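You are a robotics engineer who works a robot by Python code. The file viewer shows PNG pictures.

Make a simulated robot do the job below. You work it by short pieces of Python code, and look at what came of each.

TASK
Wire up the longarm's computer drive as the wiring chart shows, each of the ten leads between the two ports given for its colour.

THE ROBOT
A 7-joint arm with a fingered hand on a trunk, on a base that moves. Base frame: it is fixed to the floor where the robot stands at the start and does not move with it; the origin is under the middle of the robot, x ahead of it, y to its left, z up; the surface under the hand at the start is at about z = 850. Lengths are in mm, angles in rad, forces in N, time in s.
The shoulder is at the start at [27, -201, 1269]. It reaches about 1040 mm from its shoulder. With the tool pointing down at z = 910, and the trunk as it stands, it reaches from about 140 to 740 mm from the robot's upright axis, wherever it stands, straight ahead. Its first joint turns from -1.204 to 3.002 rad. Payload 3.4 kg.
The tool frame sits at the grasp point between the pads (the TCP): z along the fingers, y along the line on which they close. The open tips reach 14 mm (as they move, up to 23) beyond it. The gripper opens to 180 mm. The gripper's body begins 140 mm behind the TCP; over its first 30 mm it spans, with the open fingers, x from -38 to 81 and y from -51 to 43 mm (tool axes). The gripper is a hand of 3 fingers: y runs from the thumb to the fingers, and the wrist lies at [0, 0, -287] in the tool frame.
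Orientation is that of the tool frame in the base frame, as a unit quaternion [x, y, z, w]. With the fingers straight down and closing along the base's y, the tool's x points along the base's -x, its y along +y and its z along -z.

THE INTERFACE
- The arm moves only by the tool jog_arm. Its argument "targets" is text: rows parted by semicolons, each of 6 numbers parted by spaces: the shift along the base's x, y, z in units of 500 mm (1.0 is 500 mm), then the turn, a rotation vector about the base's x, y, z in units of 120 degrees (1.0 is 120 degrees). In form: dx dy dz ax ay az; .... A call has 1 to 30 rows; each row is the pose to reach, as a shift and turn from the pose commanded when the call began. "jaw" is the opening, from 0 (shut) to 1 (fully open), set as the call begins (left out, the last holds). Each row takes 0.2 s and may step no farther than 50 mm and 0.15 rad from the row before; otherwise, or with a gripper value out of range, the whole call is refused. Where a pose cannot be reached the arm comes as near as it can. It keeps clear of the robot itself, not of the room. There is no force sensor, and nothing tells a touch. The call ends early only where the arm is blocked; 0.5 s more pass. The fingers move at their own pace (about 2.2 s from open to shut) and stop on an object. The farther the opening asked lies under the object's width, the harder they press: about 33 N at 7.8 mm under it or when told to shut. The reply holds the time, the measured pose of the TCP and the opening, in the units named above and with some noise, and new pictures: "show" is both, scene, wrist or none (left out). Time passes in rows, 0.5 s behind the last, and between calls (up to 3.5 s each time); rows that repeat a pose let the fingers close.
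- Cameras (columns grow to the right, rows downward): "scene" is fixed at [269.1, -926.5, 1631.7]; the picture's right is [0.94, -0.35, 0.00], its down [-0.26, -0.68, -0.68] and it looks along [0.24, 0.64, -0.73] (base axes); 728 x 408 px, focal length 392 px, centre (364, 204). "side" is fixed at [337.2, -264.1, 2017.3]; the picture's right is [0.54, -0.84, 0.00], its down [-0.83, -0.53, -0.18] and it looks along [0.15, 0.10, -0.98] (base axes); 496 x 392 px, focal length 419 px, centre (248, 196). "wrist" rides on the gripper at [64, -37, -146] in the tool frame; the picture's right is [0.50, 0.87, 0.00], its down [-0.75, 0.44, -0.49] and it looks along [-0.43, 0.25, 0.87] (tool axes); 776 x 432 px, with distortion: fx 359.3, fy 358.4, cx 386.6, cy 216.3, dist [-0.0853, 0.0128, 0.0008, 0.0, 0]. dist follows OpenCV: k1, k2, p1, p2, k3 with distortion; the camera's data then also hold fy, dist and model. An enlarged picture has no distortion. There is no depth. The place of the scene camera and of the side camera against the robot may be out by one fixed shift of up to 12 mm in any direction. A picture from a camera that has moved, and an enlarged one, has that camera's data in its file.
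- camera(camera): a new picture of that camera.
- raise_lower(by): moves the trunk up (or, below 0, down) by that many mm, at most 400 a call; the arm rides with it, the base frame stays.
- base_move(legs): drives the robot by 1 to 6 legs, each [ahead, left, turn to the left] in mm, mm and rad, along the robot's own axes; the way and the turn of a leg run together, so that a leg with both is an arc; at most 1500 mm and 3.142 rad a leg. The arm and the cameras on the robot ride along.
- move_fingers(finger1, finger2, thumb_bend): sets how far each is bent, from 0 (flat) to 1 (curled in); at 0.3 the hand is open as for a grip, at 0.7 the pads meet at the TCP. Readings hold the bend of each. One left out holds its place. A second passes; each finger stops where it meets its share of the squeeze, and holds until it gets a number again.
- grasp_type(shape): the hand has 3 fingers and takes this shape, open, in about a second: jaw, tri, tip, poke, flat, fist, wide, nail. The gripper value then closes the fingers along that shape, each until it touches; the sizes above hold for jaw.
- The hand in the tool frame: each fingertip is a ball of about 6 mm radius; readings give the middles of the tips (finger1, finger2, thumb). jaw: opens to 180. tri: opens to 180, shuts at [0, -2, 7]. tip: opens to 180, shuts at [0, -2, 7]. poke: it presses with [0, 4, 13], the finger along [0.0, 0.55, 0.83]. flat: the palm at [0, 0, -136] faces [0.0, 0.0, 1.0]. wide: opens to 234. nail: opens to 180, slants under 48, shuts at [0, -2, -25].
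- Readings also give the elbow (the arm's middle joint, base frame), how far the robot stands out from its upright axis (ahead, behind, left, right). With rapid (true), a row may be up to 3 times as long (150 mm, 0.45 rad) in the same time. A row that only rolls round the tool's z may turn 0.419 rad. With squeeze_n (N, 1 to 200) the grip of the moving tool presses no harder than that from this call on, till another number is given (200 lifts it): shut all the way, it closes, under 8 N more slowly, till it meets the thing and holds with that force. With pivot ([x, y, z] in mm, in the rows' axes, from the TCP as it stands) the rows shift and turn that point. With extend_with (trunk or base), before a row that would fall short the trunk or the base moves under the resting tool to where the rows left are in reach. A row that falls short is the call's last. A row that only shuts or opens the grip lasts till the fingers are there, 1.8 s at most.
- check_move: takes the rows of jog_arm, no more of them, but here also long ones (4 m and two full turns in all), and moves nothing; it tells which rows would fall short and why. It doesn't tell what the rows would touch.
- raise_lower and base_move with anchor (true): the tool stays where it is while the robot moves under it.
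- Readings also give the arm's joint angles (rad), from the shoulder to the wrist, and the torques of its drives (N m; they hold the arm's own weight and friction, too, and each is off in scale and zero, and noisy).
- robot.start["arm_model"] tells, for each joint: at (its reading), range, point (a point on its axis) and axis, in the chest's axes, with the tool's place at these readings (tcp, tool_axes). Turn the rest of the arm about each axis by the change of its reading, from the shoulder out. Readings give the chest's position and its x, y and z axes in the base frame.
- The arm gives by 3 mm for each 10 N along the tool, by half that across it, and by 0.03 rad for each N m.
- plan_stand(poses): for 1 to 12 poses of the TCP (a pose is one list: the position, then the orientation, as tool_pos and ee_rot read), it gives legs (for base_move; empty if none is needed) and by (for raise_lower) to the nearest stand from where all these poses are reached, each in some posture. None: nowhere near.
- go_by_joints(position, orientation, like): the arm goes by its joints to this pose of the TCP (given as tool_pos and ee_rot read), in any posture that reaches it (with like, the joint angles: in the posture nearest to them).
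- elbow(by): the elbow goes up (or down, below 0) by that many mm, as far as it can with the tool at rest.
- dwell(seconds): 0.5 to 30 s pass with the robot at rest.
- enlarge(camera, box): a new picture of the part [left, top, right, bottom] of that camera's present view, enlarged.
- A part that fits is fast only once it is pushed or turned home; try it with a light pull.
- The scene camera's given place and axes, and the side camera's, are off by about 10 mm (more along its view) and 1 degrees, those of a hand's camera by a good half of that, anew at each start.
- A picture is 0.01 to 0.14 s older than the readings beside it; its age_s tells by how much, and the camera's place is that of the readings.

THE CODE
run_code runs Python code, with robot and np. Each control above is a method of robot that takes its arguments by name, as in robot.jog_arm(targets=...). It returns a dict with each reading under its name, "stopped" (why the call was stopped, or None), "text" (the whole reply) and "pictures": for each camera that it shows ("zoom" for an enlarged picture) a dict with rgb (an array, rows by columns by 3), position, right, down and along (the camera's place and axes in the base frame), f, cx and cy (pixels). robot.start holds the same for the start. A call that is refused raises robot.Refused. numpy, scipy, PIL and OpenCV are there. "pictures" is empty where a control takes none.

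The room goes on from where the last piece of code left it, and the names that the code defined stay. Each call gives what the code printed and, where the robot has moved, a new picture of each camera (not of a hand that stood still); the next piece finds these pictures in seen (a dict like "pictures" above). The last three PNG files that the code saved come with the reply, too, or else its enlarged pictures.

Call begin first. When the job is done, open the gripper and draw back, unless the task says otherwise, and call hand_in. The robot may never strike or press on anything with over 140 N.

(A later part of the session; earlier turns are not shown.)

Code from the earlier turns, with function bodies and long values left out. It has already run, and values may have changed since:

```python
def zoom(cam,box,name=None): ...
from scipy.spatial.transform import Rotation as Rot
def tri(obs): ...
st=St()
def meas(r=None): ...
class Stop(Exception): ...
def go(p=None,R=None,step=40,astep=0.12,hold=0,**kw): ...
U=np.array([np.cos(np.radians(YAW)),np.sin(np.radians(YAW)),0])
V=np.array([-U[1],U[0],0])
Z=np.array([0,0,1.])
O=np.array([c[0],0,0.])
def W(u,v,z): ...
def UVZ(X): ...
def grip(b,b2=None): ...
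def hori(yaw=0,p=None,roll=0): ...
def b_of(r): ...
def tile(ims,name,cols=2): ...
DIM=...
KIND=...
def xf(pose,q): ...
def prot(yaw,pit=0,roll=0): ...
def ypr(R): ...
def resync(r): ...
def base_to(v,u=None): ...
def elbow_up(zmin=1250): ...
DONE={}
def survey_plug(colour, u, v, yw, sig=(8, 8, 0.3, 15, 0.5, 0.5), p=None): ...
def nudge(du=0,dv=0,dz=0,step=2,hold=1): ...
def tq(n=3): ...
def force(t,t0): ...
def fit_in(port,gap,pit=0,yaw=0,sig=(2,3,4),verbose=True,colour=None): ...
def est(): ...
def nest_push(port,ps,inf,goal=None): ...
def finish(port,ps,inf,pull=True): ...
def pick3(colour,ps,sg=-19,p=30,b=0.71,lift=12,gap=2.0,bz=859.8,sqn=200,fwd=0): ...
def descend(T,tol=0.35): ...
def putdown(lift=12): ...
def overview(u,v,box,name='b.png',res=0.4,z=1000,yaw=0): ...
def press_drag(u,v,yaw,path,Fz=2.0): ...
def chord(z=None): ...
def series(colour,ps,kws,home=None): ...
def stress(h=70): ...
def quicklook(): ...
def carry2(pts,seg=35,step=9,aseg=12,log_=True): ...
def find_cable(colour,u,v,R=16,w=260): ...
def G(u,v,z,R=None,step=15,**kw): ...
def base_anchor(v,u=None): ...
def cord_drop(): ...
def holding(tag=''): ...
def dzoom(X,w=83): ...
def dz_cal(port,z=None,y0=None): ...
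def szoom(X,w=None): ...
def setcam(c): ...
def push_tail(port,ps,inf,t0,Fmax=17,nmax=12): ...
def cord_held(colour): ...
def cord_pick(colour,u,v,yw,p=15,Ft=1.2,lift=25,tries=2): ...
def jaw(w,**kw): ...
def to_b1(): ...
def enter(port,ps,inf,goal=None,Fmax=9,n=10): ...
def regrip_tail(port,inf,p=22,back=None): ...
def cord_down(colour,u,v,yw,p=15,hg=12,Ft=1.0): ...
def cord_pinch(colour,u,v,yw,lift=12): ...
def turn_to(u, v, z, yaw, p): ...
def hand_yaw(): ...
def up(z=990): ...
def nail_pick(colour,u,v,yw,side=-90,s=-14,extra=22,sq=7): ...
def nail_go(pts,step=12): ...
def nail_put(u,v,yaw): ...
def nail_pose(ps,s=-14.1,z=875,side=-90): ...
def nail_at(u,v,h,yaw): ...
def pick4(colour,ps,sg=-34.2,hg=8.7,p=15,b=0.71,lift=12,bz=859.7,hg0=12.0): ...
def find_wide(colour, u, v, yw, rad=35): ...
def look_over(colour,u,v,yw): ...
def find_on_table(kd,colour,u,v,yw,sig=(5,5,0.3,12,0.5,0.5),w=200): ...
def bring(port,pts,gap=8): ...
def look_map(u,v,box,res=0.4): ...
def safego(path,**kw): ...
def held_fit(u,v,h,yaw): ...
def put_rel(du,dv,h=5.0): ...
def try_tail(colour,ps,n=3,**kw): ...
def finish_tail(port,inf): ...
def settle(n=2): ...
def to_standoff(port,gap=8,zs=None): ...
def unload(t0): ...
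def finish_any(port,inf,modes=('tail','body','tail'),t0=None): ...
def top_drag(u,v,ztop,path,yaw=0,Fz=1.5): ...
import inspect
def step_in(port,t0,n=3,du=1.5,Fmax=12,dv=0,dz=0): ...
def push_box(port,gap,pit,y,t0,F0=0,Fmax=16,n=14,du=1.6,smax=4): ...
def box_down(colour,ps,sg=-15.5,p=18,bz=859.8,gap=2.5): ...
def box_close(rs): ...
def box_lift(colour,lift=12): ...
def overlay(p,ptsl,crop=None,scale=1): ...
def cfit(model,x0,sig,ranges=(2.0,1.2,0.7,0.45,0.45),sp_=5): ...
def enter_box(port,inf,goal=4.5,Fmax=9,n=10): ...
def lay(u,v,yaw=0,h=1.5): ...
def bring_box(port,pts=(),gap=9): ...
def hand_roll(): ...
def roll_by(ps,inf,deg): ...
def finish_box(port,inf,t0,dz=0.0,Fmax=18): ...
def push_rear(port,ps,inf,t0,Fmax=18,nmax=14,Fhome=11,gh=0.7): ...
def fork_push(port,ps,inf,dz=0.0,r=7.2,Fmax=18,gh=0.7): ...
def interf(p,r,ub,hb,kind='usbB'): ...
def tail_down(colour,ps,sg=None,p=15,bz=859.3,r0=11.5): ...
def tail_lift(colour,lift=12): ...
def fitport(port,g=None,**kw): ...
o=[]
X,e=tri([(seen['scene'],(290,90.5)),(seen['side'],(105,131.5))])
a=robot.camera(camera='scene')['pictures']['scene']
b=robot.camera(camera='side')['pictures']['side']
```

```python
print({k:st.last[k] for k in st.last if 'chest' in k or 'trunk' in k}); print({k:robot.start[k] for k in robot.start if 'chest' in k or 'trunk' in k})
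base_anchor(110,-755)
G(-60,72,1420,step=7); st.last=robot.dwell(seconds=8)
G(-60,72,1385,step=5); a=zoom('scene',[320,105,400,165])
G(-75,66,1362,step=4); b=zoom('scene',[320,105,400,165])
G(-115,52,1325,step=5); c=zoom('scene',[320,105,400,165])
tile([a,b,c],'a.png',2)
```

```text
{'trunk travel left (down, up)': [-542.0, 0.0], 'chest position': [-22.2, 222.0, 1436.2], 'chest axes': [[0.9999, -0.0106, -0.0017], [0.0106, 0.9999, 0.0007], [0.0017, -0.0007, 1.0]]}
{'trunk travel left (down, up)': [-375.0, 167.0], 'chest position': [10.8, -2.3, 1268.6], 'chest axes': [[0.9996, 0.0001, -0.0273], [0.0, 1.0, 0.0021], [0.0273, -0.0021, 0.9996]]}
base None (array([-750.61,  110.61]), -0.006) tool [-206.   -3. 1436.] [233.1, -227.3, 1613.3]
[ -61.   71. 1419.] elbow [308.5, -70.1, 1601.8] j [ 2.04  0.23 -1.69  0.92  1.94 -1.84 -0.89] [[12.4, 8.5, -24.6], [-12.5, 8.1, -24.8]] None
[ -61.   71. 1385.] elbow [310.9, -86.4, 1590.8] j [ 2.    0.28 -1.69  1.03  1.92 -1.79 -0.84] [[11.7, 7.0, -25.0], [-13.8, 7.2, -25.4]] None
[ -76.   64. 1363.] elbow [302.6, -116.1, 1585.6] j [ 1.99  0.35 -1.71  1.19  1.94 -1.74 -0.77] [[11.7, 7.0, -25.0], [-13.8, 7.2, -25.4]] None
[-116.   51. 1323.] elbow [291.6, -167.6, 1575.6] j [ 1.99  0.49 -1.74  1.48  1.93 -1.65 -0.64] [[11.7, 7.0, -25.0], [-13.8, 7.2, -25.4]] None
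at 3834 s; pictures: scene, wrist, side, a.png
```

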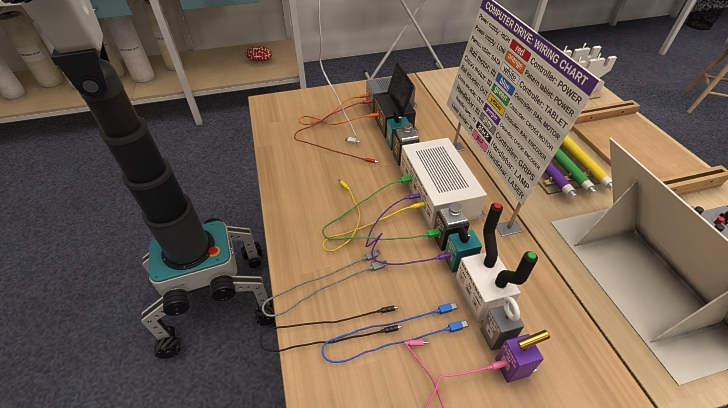

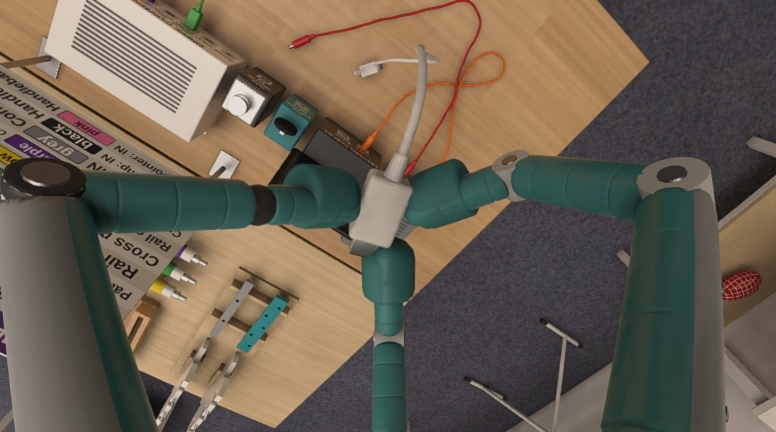

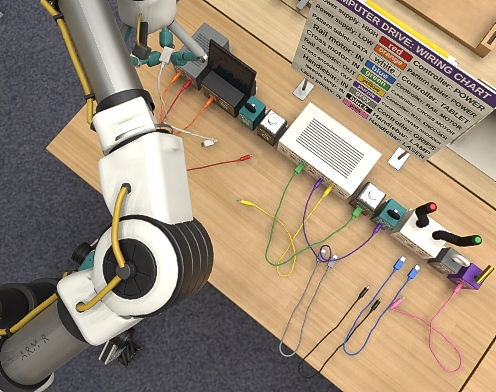

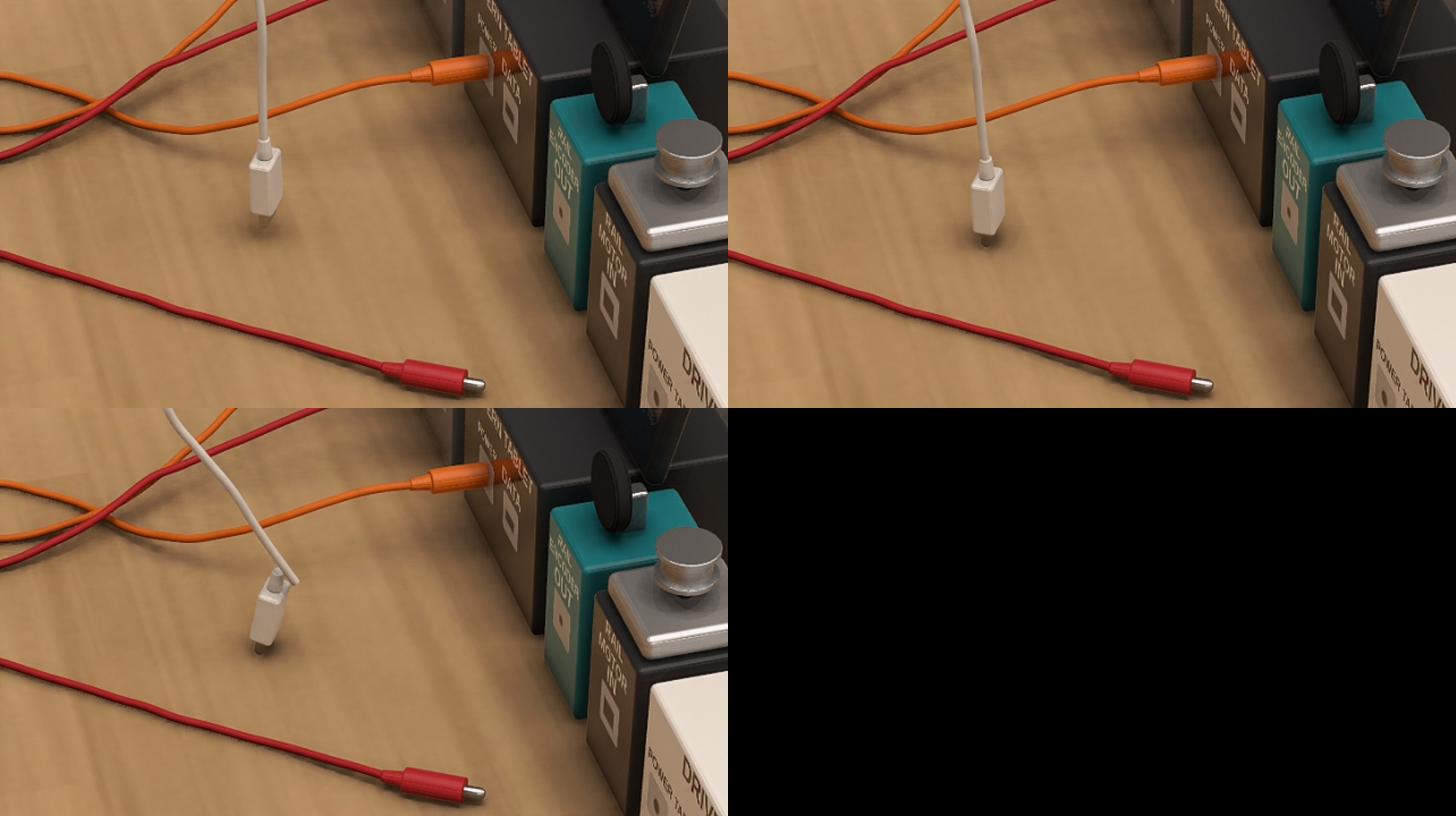

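```python
G(-190,45,1325,step=6); a=zoom('scene',[300,105,380,165])
G(-250,35,1305,step=6); st.last=robot.dwell(seconds=1); b=zoom('scene',[300,105,380,165])
tile([a,b],'a.png',2)
```

```text
[-190.   42. 1323.] elbow [261.0, -213.0, 1582.2] j [ 2.05  0.63 -1.72  1.78  1.97 -1.62 -0.47] [[11.7, 7.0, -25.0], [-13.8, 7.2, -25.4]] None
[-252.   34. 1304.] elbow [239.4, -244.6, 1578.1] j [ 2.07  0.72 -1.72  2.02  1.98 -1.58 -0.34] [[11.7, 7.0, -25.0], [-13.8, 7.2, -25.4]] None
at 3843 s; pictures: scene, wrist, side, a.png
```

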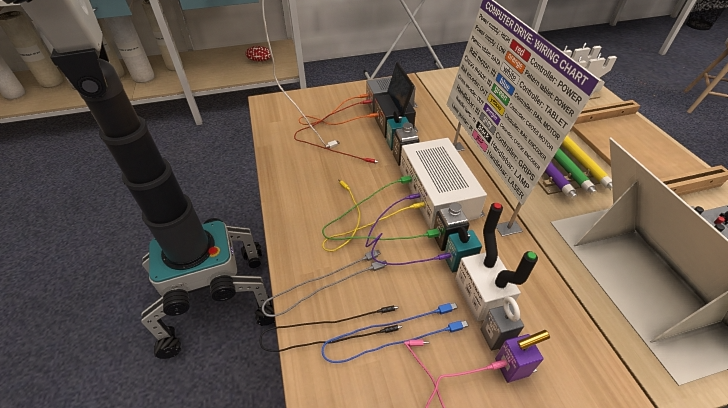

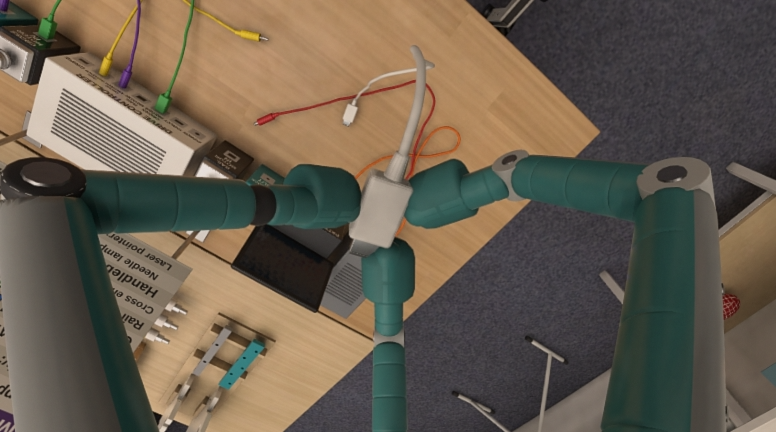

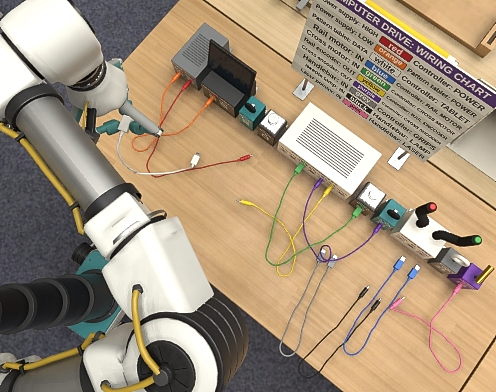

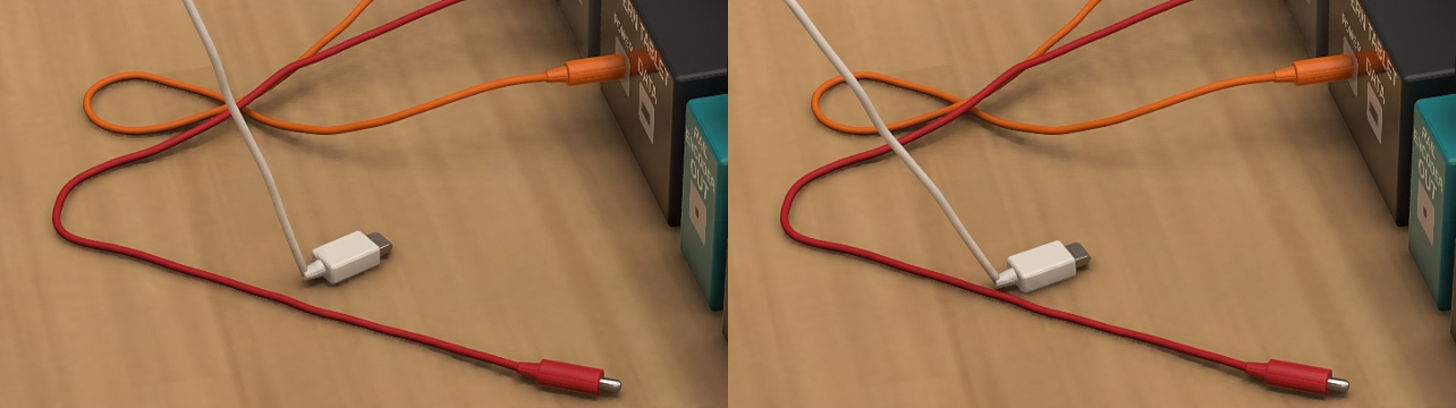

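```python
G(-280,0,1245,step=8)
r=robot.raise_lower(by=-70); resync(r); print(UVZ(st.p))
G(-290,-60,1130,step=8)
r=robot.raise_lower(by=-70); resync(r); print(UVZ(st.p), r['trunk travel left (down, up)'])
G(-265,-140,1010,step=8); a=robot.camera(camera='side')['pictures']['side']
nail_go([(-170,-175,80,8),(-100,-182,30,0)],step=8)
tile([a],'a.png',1)
```

```text
[-282.   -1. 1242.] elbow [214.9, -288.9, 1546.5] j [ 2.01  0.86 -1.79  2.21  1.88 -1.5  -0.3 ] [[11.7, 7.0, -25.0], [-13.8, 7.2, -25.4]] None
[-282.1    -1.12 1174.5 ]
[-291.  -59. 1130.] elbow [190.4, -327.0, 1357.1] j [ 1.46  1.03 -1.3   2.3   1.65 -1.74 -0.34] [[11.7, 7.0, -25.0], [-13.8, 7.2, -25.4]] None
[-289.57  -60.15 1059.9 ] [-411.0, 132.0]
[-264. -140. 1009.] elbow [138.4, -355.5, 1239.8] j [ 1.15  1.15 -1.08  2.22  1.49 -1.75 -0.59] [[12.9, 7.7, -25.1], [-11.8, 7.1, -25.8]] None
[-113. -177.  863.] 21.4 [ 1.07  0.88 -1.21  1.57  1.24 -1.52 -0.84]
at 3861 s; pictures: scene, wrist, side, a.png
```

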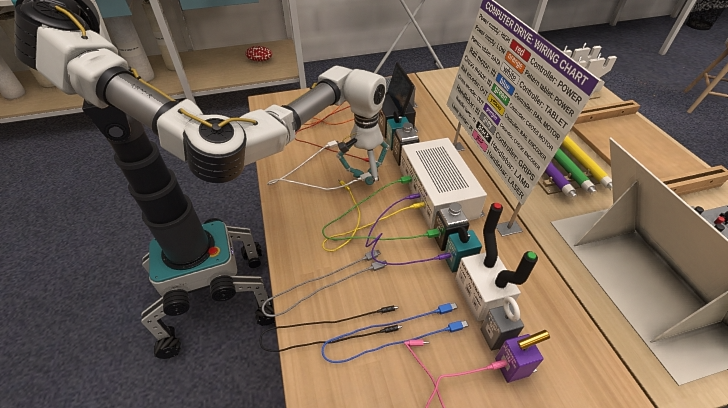

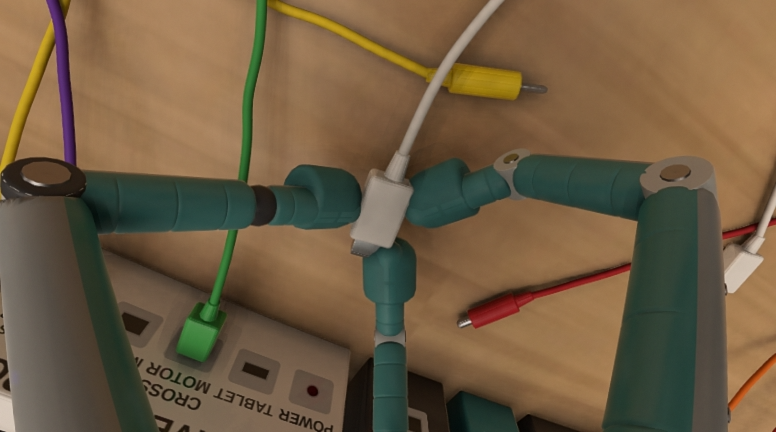

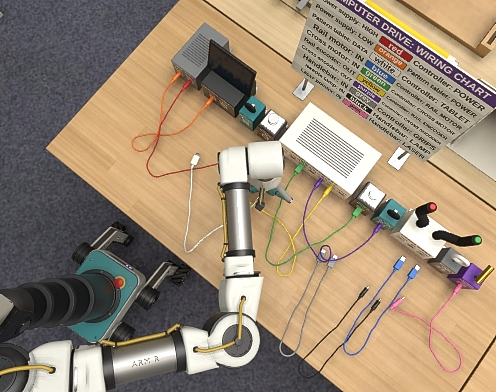

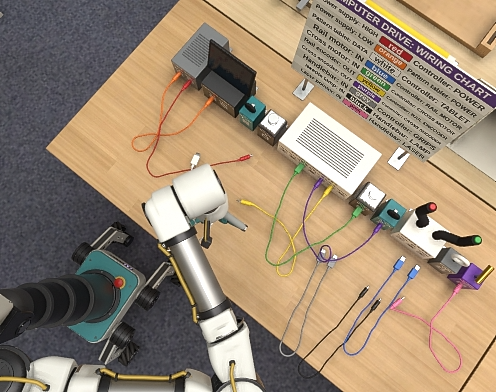

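```python
nail_put(-88,-184,0)
up(); to_b1(); base_to(-60,-700); st.kb=None; elbow_up(1300)
turn_to(-110,-186,960,0,18)
u,v,yw=look_over('white',-88,-184,0); print(u,v,yw)
ps,top=survey_plug('white',u,v,yw,sig=(4,4,.3,8,.5,.5),p=18); tile([top],'a.png',1)
```

```text
[[37.5, 21.6, 7.8], [-37.8, 21.9, 8.1], [0.0, 53.2, -37.3]]
base None [-22.7, 14.2, 0.004] (array([-705.23,  -56.11]), 0.004) tool [ -49.32 -339.78  992.5 ]
elbow 1227.6 -> [261.0, -476.2, 1325.4]
blobs [[5.0, -90.0, -188.0, 3.0]]
-89.52073577481387 -188.03356617104794 3.2182735199234367
white at [ -92.7 -187.5  856. ] yaw 3.8 inl 0.96 score 429
  blocked area left/right mm2 [0.0, 0.0]
at 3887 s; pictures: scene, wrist, side, a.png
```

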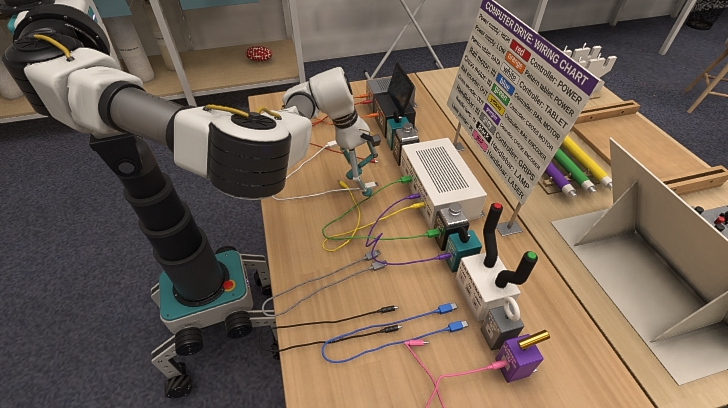

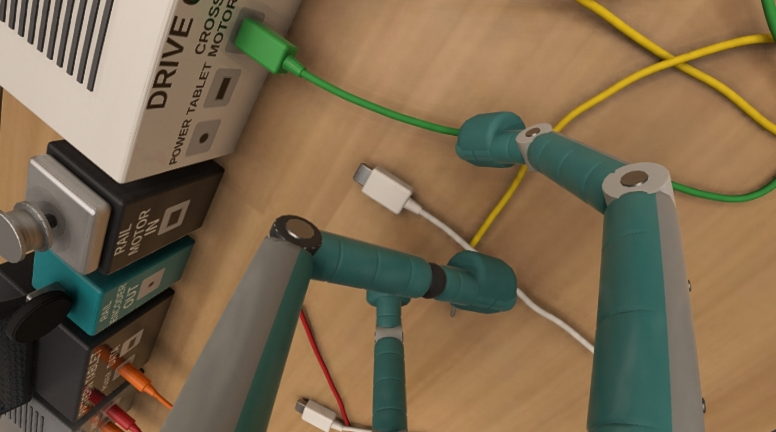

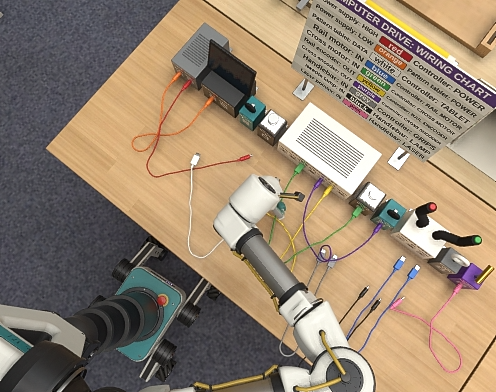

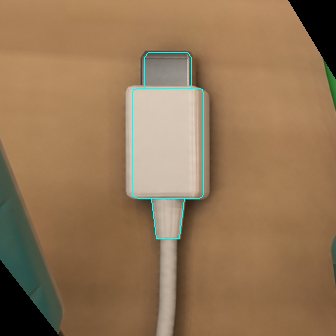

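```python
ps=box_down('white',ps,sg=-16.0,p=17,bz=859.1)
box_close([12.6]); st.dbg.append(zoom('wrist',[300,135,480,236])); grip(0.71); print(st.last['fingertips'][:2]); st.dbg.append(zoom('wrist',[300,135,480,236]))
ps,ims=box_lift('white')
tile(st.dbg[1:]+ims,'a.png',2)
```

```text
white at [ -91.8 -189.3  856.4] yaw 3.6 inl 0.93 score 357
white at [ -92.5 -189.9  856.3] yaw 3.8 inl 0.84 score 363
  balls [[-17.8, -18.2, 0.8], [-17.3, 17.0, 2.1]] mid [-17.6  -0.6   1.4] dyaw 0.1 bz 859.3
  r 12.6 [[13.1, 6.5, 8.4], [-13.5, 5.8, 8.0]]
[[12.3, 2.4, 8.5], [-13.3, 1.9, 8.8]]
plug [ -83.9 -189.7  867.4] ypr [3.4 1.7 0.6] inl 0.74 balls [-16.1 -12.1   3.2] [-16.1  13.3   3.3]
frac 0.83 relyaw -0.2 [[12.3, 2.4, 8.5], [-13.1, 2.2, 8.3]]
at 3903 s; pictures: scene, wrist, side, a.png
```

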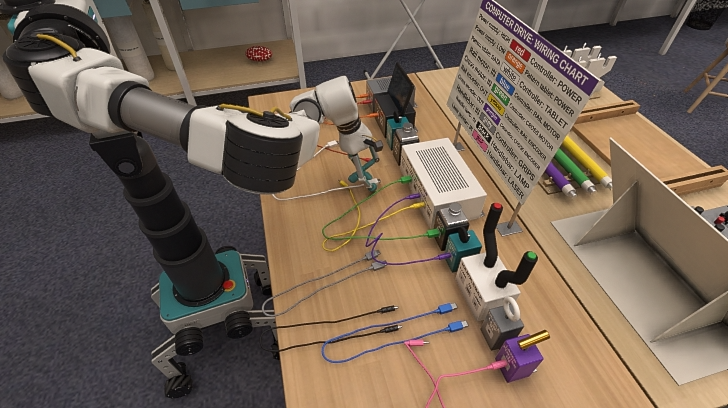

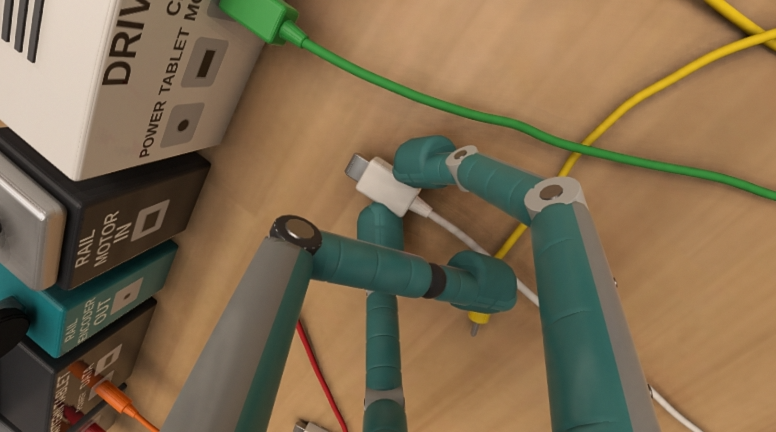

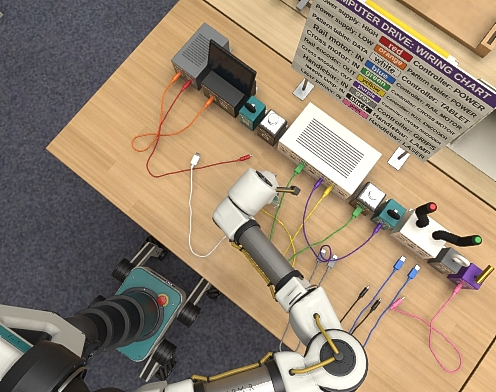

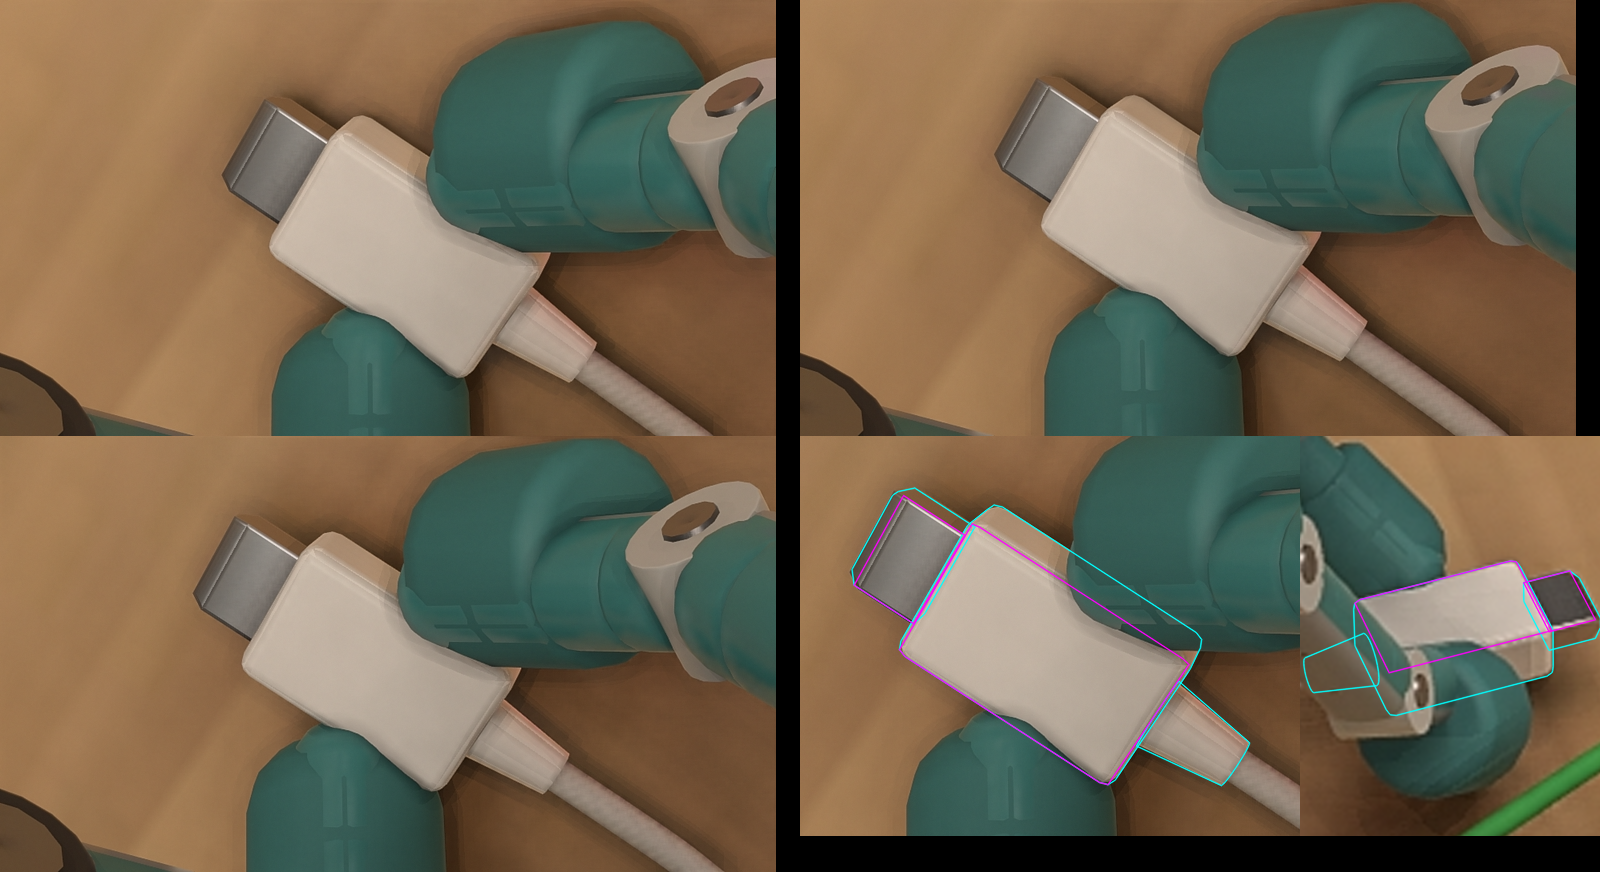

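```python
def plug_to(u,v,z,yaw=0,pit=0,roll=0):
    Rp=prot(yaw,pit,roll); Hr=st.H[1]
    R=hori(yaw,None,roll); a=(R*Hr).apply([1,0,0]); b=Rp.apply([1,0,0]); ax=np.cross(a,b); s=np.linalg.norm(ax)
    R=Rot.from_rotvec(ax/max(s,1e-9)*np.arctan2(s,a@b))*R
    return W(u,v,z)-R.apply(st.H[0]),R
def align(port,ps,inf,n=8,tol=0.45,ug=-1.4,off=(0,0)):
    d=DIM[KIND[st.colour]]; ims=[]
    for k in range(n):
        t=inf['tip']-np.array([0,off[0],off[1]]); y,p_,r_=ypr(ps[1]); lat=np.hypot(t[1],t[2])
        rot=(abs(y)>2 or abs(p_)>3) and t[0]<-3.5 and k<3
        if lat<tol and t[0]>ug-0.9: break
        lim=ug if lat<1.3 else -2.8
        du=float(np.clip((lim-t[0])*0.6+0.1,0.0 if t[0]<-0.9 else -1.0,3.0)); gn=0.85 if lat>1 else 0.6
        if rot:
            Q=Rot.from_rotvec(-Z*np.radians(y))*Rot.from_rotvec(V*np.radians(p_*0.8))
            c=xf(ps,[d['ml'],0,0])-inf['dt']-(meas()[0]-st.p)
            go(c+Q.apply(st.p-c)-V*t[1]-Z*t[2],Q*st.R,step=2,astep=0.03,hold=1)
        else: nudge(du,-t[1]*gn,-t[2]*gn)
        ps,inf,im=fitport(port); ims.append(im)
    return ps,inf,ims
port='c_tablet'
ps,inf,ims=bring_box(port,[(-70,-190,888,2)]); print('hand roll',hand_roll())
tile(ims,'a.png',1)
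```

```text
relyaw [-0.4, -0.5]
plug [ -47.6 -201.   886.5] ypr [-0.   2.6  0.5] inl 0.80 balls [-16.1 -12.1   3.2] [-16.1  13.3   3.3]
tip [-7.6  0.4 -1.9] root [-16.5   0.4  -1.8] ypr [-0.  -0.5  3.1] inl 0.72 ncc 0.77 dt [ 1.5 -0.5 -0.6] [0.1 0.1] balls [-16.1 -11.9   4.1] [-16.   13.4   3. ]
tip [-5.4 -1.4 -0.6] root [-14.3  -1.4  -0.5] ypr [ 0.1 -0.8  3.7] inl 0.75 ncc 0.72 dt [ 1.4  0.7 -0.1] [0.  0.1] balls [-16.1 -12.    4.4] [-16.   13.4   3. ]
tip [-3.2 -0.2  0.5] root [-12.1  -0.2   0.7] ypr [ 0.2 -1.   3.8] inl 0.77 ncc 0.74 dt [ 1.3 -1.2 -0.2] [0.  0.1] balls [-16.2 -11.9   4.3] [-16.1  13.4   2.9]
tip [-2.4 -0.8  0.6] root [-11.3  -0.8   0.7] ypr [ 0.1 -0.6  3.7] inl 0.73 ncc 0.71 dt [-0.1  0.4 -0.4] [0.  0.1] balls [-16.1 -12.    4.6] [-16.   13.3   3.3]
tip [-1.4  0.  -0.5] root [-10.3   0.   -0.4] ypr [-0.  -0.5  4.4] inl 0.70 ncc 0.71 dt [1.1 0.7 0.1] [0.1 0.1] balls [-16.1 -12.    4.9] [-16.1  13.3   3.3]
tip [-1.4  0.2 -0.7] root [-10.3   0.1  -0.5] ypr [ 0.2 -0.9  4. ] inl 0.70 ncc 0.71 dt [0.8 0.6 0.3] [0.1 0.1] balls [-16.2 -12.    4.8] [-16.1  13.3   3.3]
tip [-0.8  0.5 -0.2] root [-9.7  0.5 -0. ] ypr [ 0.2 -0.9  4.1] inl 0.73 ncc 0.70 dt [ 1.6 -1.4 -0.2] [0.1 0.1] balls [-16.2 -12.    4.8] [-16.1  13.3   3.3]
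tip [-0.8  0.6 -0.1] root [-9.7  0.6 -0. ] ypr [ 0.  -0.5  4.4] inl 0.77 ncc 0.70 dt [ 1.6 -1.4 -0.2] [0.1 0.1] balls [-16.1 -12.    5. ] [-16.1  13.3   3.3]
tip [-1.7  0.3  0.3] root [-10.6   0.3   0.5] ypr [ 0.2 -1.2  3.9] inl 0.72 ncc 0.71 dt [ 1.9 -0.3  0.3] [0.1 0.2] balls [-16.2 -12.    4.6] [-16.1  13.4   3.2]
[[12.3, 2.4, 8.5], [-13.1, 2.2, 8.3]]
hand roll 0.003394260918975843
at 3915 s; pictures: scene, wrist, side, a.png
```

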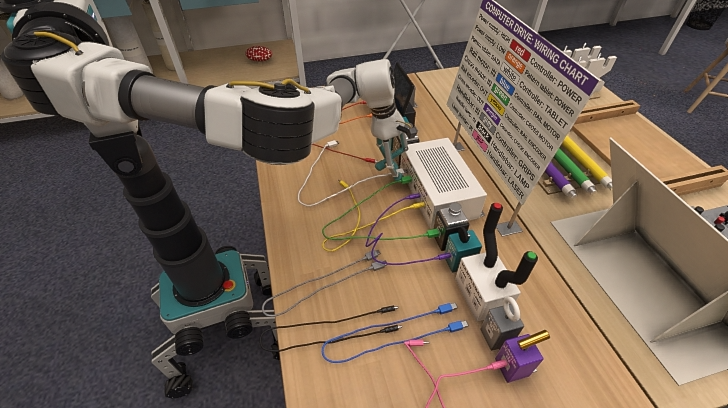

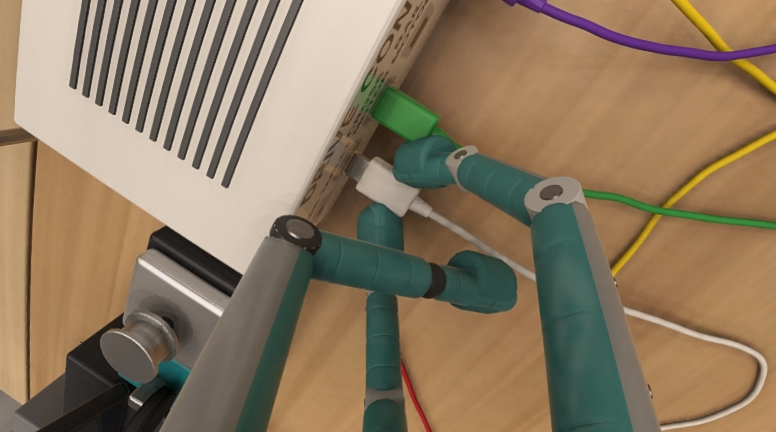

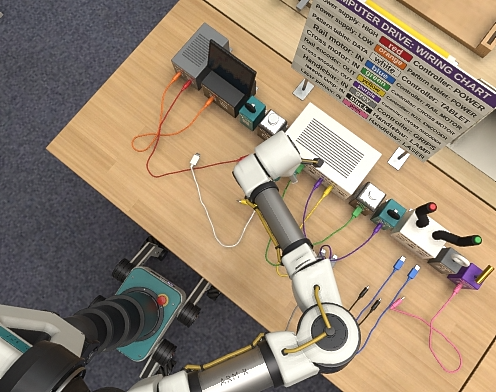

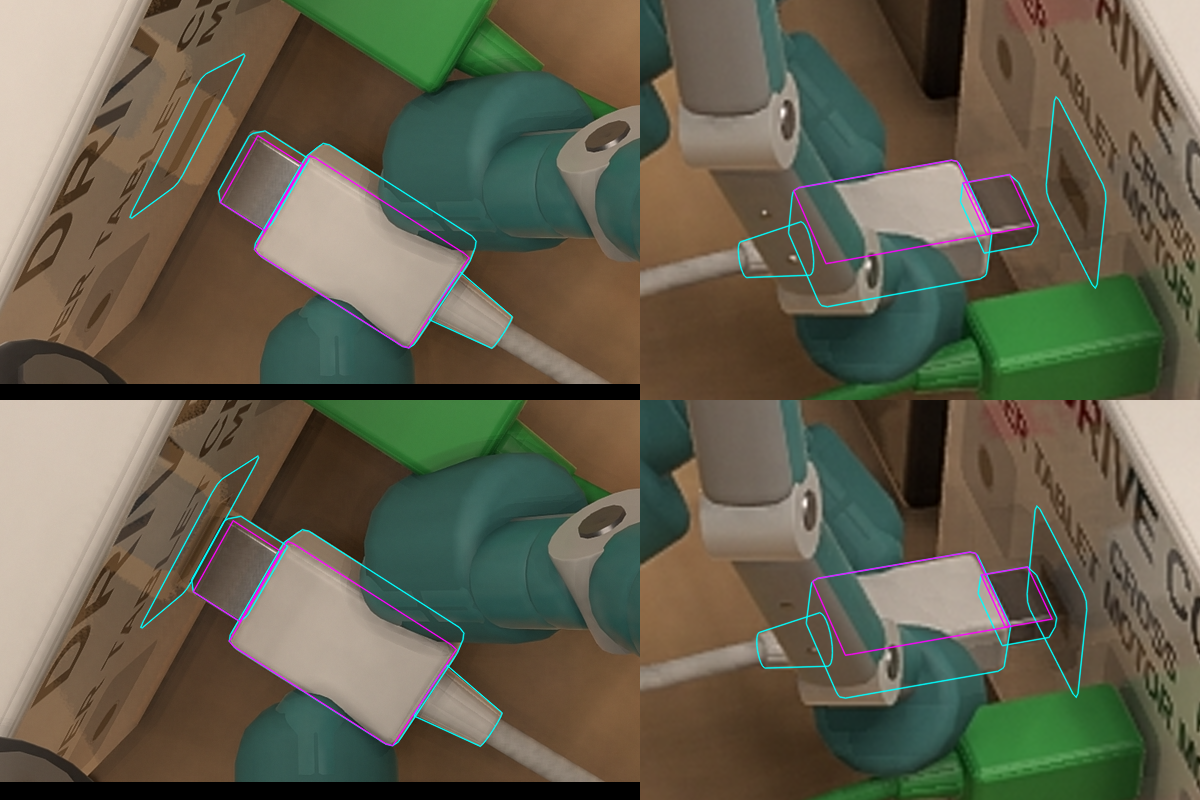

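```python
ps,inf,ims,t0=enter_box(port,inf,goal=3.6,Fmax=8)
tile(ims[-2:],'a.png',1)
```

```text
tip [-0.4  0.1  0.6] root [-9.3  0.1  0.5] ypr [-0.1  0.2  4. ] inl 0.74 ncc 0.67 dt [ 0.9 -0.2 -0.3] [0.  0.1] balls [-15.9 -12.7   3.6] [-16.   13.2   3.7]
     F [ 0.5  0.6 -1.2] [[12.8, 2.7, 10.1], [-13.1, 2.2, 8.3]]
tip [0.2 0.5 0. ] root [-8.7  0.6  0.1] ypr [-0.1 -0.7  4. ] inl 0.77 ncc 0.65 dt [1.3 0.5 0.3] [0.  0.2] balls [-15.3 -12.6   3.5] [-15.4  13.3   3.6]
     F [ 1.5  0.3 -0.9] [[12.8, 2.7, 10.1], [-13.1, 2.2, 8.3]]
tip [ 0.6  0.5 -0.1] root [-8.3  0.5 -0.3] ypr [0.3 1.1 3.5] inl 0.85 ncc 0.64 dt [ 0.5 -0.1 -0. ] [0.1 0.2] balls [-16.5 -13.2   4. ] [-16.6  12.7   2.3]
     F [ 2.5  0.3 -1.5] [[13.2, 4.2, 9.6], [-12.7, 4.4, 9.8]]
tip [ 1.4  0.8 -0.4] root [-7.5  0.4 -0.7] ypr [2.3 2.1 2.9] inl 0.85 ncc 0.62 dt [ 1.4 -0.1  0.3] [0.1 0.2] balls [-16.3 -13.1   4. ] [-15.8  12.6   2.2]
     F [ 3.8  0.4 -2.3] [[13.2, 4.2, 9.6], [-12.6, 4.7, 10.0]]
tip [ 1.5  0.7 -0.1] root [-7.4  0.3 -0.2] ypr [2.  0.8 2.6] inl 0.88 ncc 0.61 dt [ 1.4  0.1 -0.1] [0.1 0.2] balls [-15.9 -13.    3.8] [-15.5  12.8   2.2]
     F [ 3.7  0.2 -1.2] [[13.2, 4.2, 9.6], [-12.6, 4.7, 10.0]]
tip [ 1.8  0.5 -0.1] root [-7.1  0.2 -0.4] ypr [1.8 2.2 2.3] inl 0.83 ncc 0.61 dt [ 0.7 -0.3 -0.2] [0.1 0.1] balls [-15.5 -13.2   4.2] [-15.2  12.5   2.7]
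     F [ 4.2  0.5 -1.7] [[13.2, 4.2, 9.6], [-12.6, 4.7, 10.0]]
gap 6.9 depth 2.0 yaw 1.0 pit 1.0 roll 0.3 off [0.3 0.2] inl 0.86 ncc 0.67 score 263 dt [1.3 0.5 0.2] balls [-15.  -13.    3.7] [-14.8  13.    3.2]
     F [ 5.2  0.8 -0.7] [[13.0, 5.1, 9.9], [-13.0, 5.3, 10.2]]
gap 6.7 depth 2.2 yaw 1.0 pit 1.6 roll 0.2 off [0.2 0.2] inl 0.83 ncc 0.65 score 252 dt [1.4 0.1 0.1] balls [-15.7 -13.1   4.6] [-14.5  12.2   3.8]
     F [ 7.1  1.  -1.7] [[13.3, 7.0, 9.1], [-12.0, 6.3, 10.0]]
gap 5.9 depth 3.0 yaw 0.2 pit 2.3 roll 0.0 off [0.1 0.1] inl 0.86 ncc 0.66 score 257 dt [ 1.9 -0.7 -0.8] balls [-15.1 -13.1   4.3] [-14.2  12.2   3.6]
     F [ 7.6  1.1 -2.1] [[13.3, 7.0, 9.1], [-12.0, 6.3, 10.0]]
gap 5.7 depth 3.2 yaw -1.2 pit 1.2 roll -0.2 off [0.1 0.1] inl 0.87 ncc 0.69 score 235 dt [ 1.  -0.1  0.4] balls [-14.6 -12.9   3. ] [-15.2  12.    3.3]
     F [ 7.9  1.  -1.3] [[13.3, 7.6, 10.0], [-11.6, 7.5, 9.8]]
gap 5.3 depth 3.6 yaw -0.4 pit 1.8 roll 0.2 off [0.1 0.1] inl 0.84 ncc 0.66 score 202 dt [ 1.8 -0.6 -0.9] balls [-13.9 -13.2   3.2] [-14.7  13.3   2.5]
     F [ 9.3  0.4 -2.9] [[13.3, 7.6, 10.0], [-13.2, 8.2, 10.5]]
at 3929 s; pictures: scene, wrist, side, a.png
```

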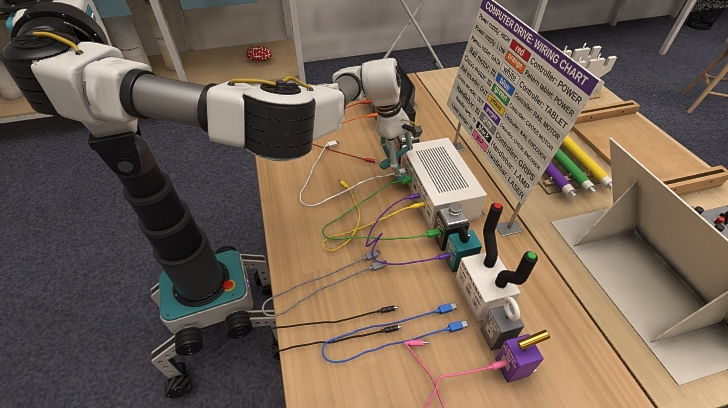

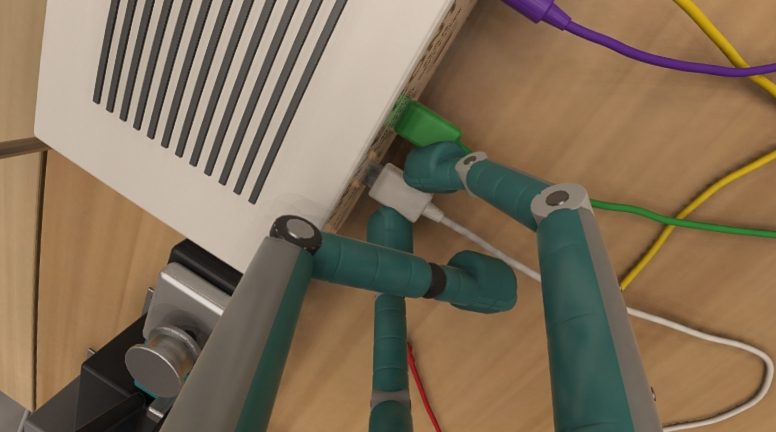

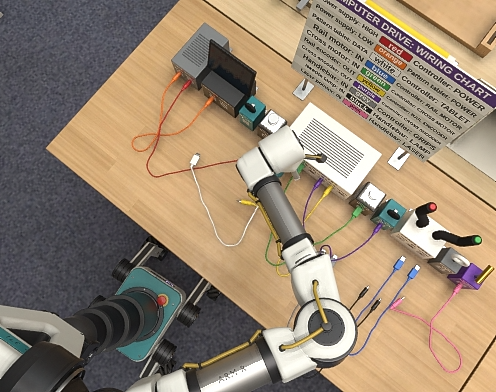

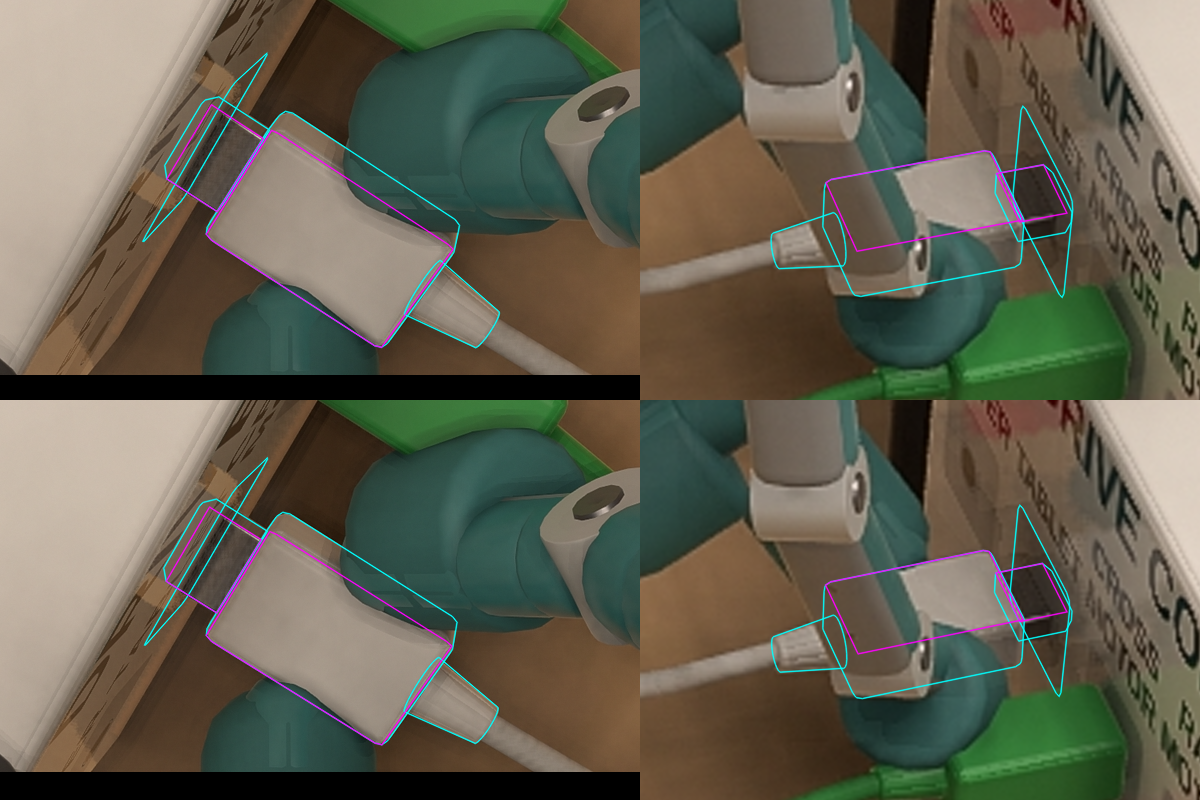

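```python
def behind(port,ps,inf,s=None,dz=0.0,n=5,p=22,r=11):
    d=DIM[KIND[st.colour]]; s=s or -(d['L']+8.5)
    R=hori(np.clip(inf['yaw'],-4,4),p); pp=np.array([0,4.0,7.2]); im=None
    for k in range(n):
        e=meas()[0]+inf['dt']-st.p; dl=xf(ps,[s,0,dz])-R.apply(pp)-e-st.p; q=UVZ(dl+O)
        if k>0 and abs(q[0])<2 and abs(q[1])<0.9 and abs(q[2])<0.6: break
        if k==0 and q[2]<-3: dl=dl+Z*1.5
        elif k>0: dl=dl*0.75
        go(st.p+dl,R,step=2,astep=0.04,hold=1)
        if k==0: grip(b_of(r))
        ps,inf,im=fit_in(port,inf['gap'],inf['pit'],inf['yaw'],sig=(1,2,2)); st.inf=inf
    return ps,inf,im
def fork_push(port,ps,inf,dz=0.0,r=7.2,Fmax=18,gh=0.7):
    ps,inf,im1=behind(port,ps,inf,dz=dz)
    t0=tq(3); st.t0=t0; grip(b_of(r)); print('  closed',st.last['fingertips'][:2],force(tq(2),t0).round(1))
    ps,inf,im2=fit_in(port,inf['gap'],inf['pit'],inf['yaw'],sig=(1,3,3))
    ps,inf,ims=push_rear(port,ps,inf,t0,Fmax=Fmax,gh=gh)
    if inf['gap']>gh: tile([im2,ims[-1]],'a.png',1); raise Stop('not home')
    unload(t0); nudge(-3,0,0,hold=0); grip(b_of(11)); go(st.p+Z*16-U*3,step=4); grip(b_of(20)); go(st.p-U*5+Z*8,hori(0,22),step=6,hold=1)
    ps,inf,im=fit_in(port,0.3,0,0,sig=(1.5,1.5,1.5)); DONE[port]=st.colour; tile([ims[-1],im],'a.png',1); st.inf=inf
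    return ps,inf
def release_box(port,inf,t0,rr=(2.2,2.2)):
    d=DIM[KIND[st.colour]]; unload(t0); sb=np.mean([q[0] for q in inf['balls']]); r0=(d['hw']+4)/0.866-2
    grip(0.68); grip(b_of(r0+rr[0]),b_of(r0+rr[1])); st.last=robot.dwell(seconds=0.5); print(st.last['fingertips'][:2])
    nudge(-34-sb,0,0.5,step=3,hold=1)
    ps,inf,im=fit_in(port,inf['gap'],inf['pit'],inf['yaw'],sig=(1.5,3,3)); st.inf=inf
    if inf['score']<120: tile([im],'a.png',1); raise Stop('lost')
    return ps,inf,im
ps,inf,im=release_box(port,inf,t0,rr=(2.0,3.0)); tile([im],'a.png',1)
```

```text
[[14.1, 9.3, 8.3], [-15.3, 7.9, 6.6]]
gap 6.2 depth 2.7 yaw -8.2 pit 6.8 roll 4.7 off [-0.1 -0.1] inl 0.95 ncc 0.75 score 547 dt [ 1.1  0.6 -0. ] balls [-32.4 -18.4  12.9] [-35.9  11.2  10.5]
at 3937 s; pictures: scene, wrist, side, a.png
```

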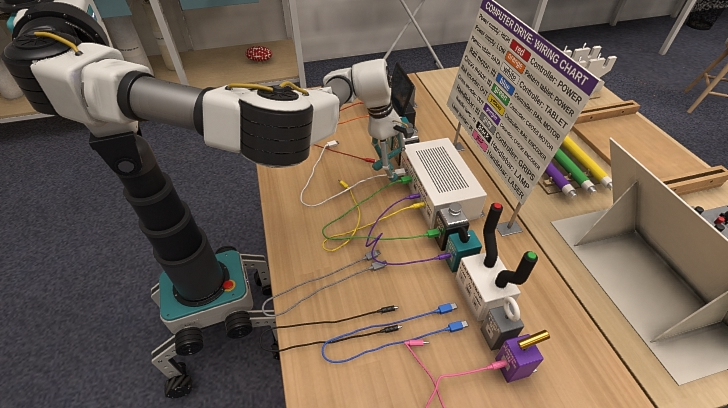

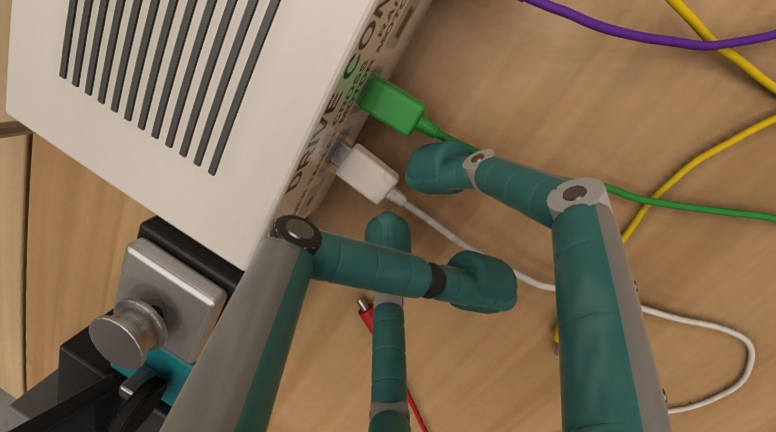

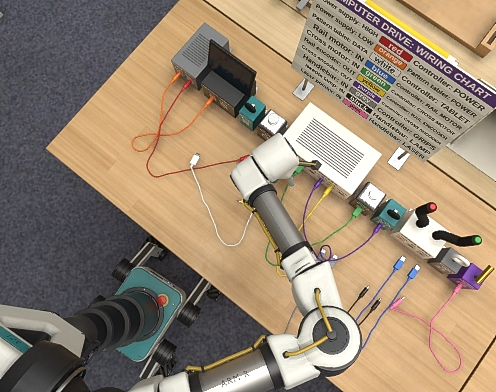

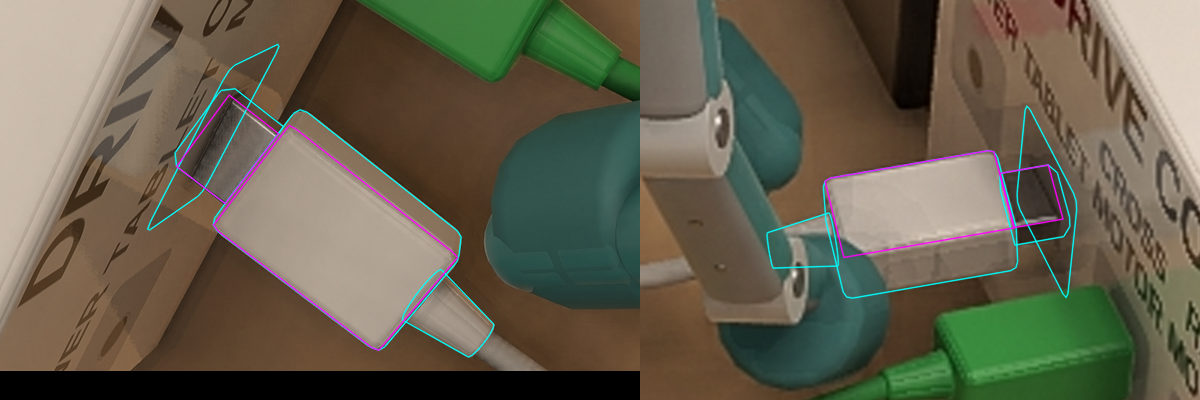

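```python
def straighten(port,ps,inf,t0,n=4):
    ims=[]
    for k in range(n):
        y,p_=inf['yaw'],inf['pit']; L=inf['gap']+33
        if max(abs(y),abs(p_))<3: break
        nudge(0.9,np.clip(L*np.radians(y)*0.6,-2.5,2.5),np.clip(L*np.radians(p_)*0.6,-2.2,2.2),step=1.2); F=force(tq(2),t0)
        ps,inf,im=fit_in(port,inf['gap'],0.5*p_,0.5*y,sig=(1.5,3,3)); ims.append(im); print('     F',F.round(1),st.last['fingertips'][:2]); st.inf=inf
    return ps,inf,ims
ps,inf,im1=behind(port,ps,inf,dz=-0.3)
t0=tq(3); st.t0=t0; grip(b_of(6.8)); print('  closed',st.last['fingertips'][:2],force(tq(2),t0).round(1))
ps,inf,im2=fit_in(port,inf['gap'],inf['pit'],inf['yaw'],sig=(1,3,3))
ps,inf,ims=straighten(port,ps,inf,t0)
tile([im2]+ims[-1:],'a.png',1)
```

```text
gap 6.4 depth 2.5 yaw -8.3 pit 6.8 roll 5.2 off [-0.  -0.1] inl 0.97 ncc 0.77 score 641 dt [ 0.  -1.3 -0.5] balls [-39.3 -10.3   2.4] [-40.8  10.3   1. ]
gap 6.5 depth 2.4 yaw -8.1 pit 6.4 roll 5.3 off [-0.1 -0.1] inl 0.94 ncc 0.71 score 658 dt [ 0.7 -0.1 -0.6] balls [-38.2  -9.7   1. ] [-39.5  10.8  -0.5]
gap 6.5 depth 2.4 yaw -8.1 pit 6.5 roll 5.2 off [-0.1 -0.1] inl 0.95 ncc 0.72 score 664 dt [ 1.1 -0.1 -0.1] balls [-38.1 -10.1  -0.5] [-39.4  10.4  -1.9]
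  closed [[7.0, 4.0, 6.6], [-7.9, 3.9, 7.1]] [ 0.4 -0.   0.9]
gap 7.1 depth 1.8 yaw -7.8 pit 4.8 roll 5.2 off [-0.1 -0. ] inl 0.95 ncc 0.72 score 702 dt [ 1.  -0.1 -0.1] balls [-35.   -7.6  -1.2] [-36.5   5.   -3.3]
gap 7.2 depth 1.7 yaw -5.5 pit 0.6 roll 6.1 off [ 0.  -0.1] inl 0.94 ncc 0.77 score 674 dt [ 1.5 -0.3  1.4] balls [-32.2  -8.5  -4.6] [-33.2   6.8  -4. ]
     F [1.1 0.2 1.4] [[7.0, 4.1, 9.7], [-8.2, 3.9, 7.4]]
gap 7.1 depth 1.8 yaw -2.5 pit 0.7 roll 5.7 off [ 0.  -0.1] inl 0.89 ncc 0.79 score 724 dt [ 0.6 -1.2  0.1] balls [-32.   -8.3  -4.7] [-32.7   7.3  -6.2]
     F [ 3.  -0.3  0.5] [[7.0, 4.1, 9.7], [-8.6, 5.0, 9.3]]
at 3947 s; pictures: scene, wrist, side, a.png
```

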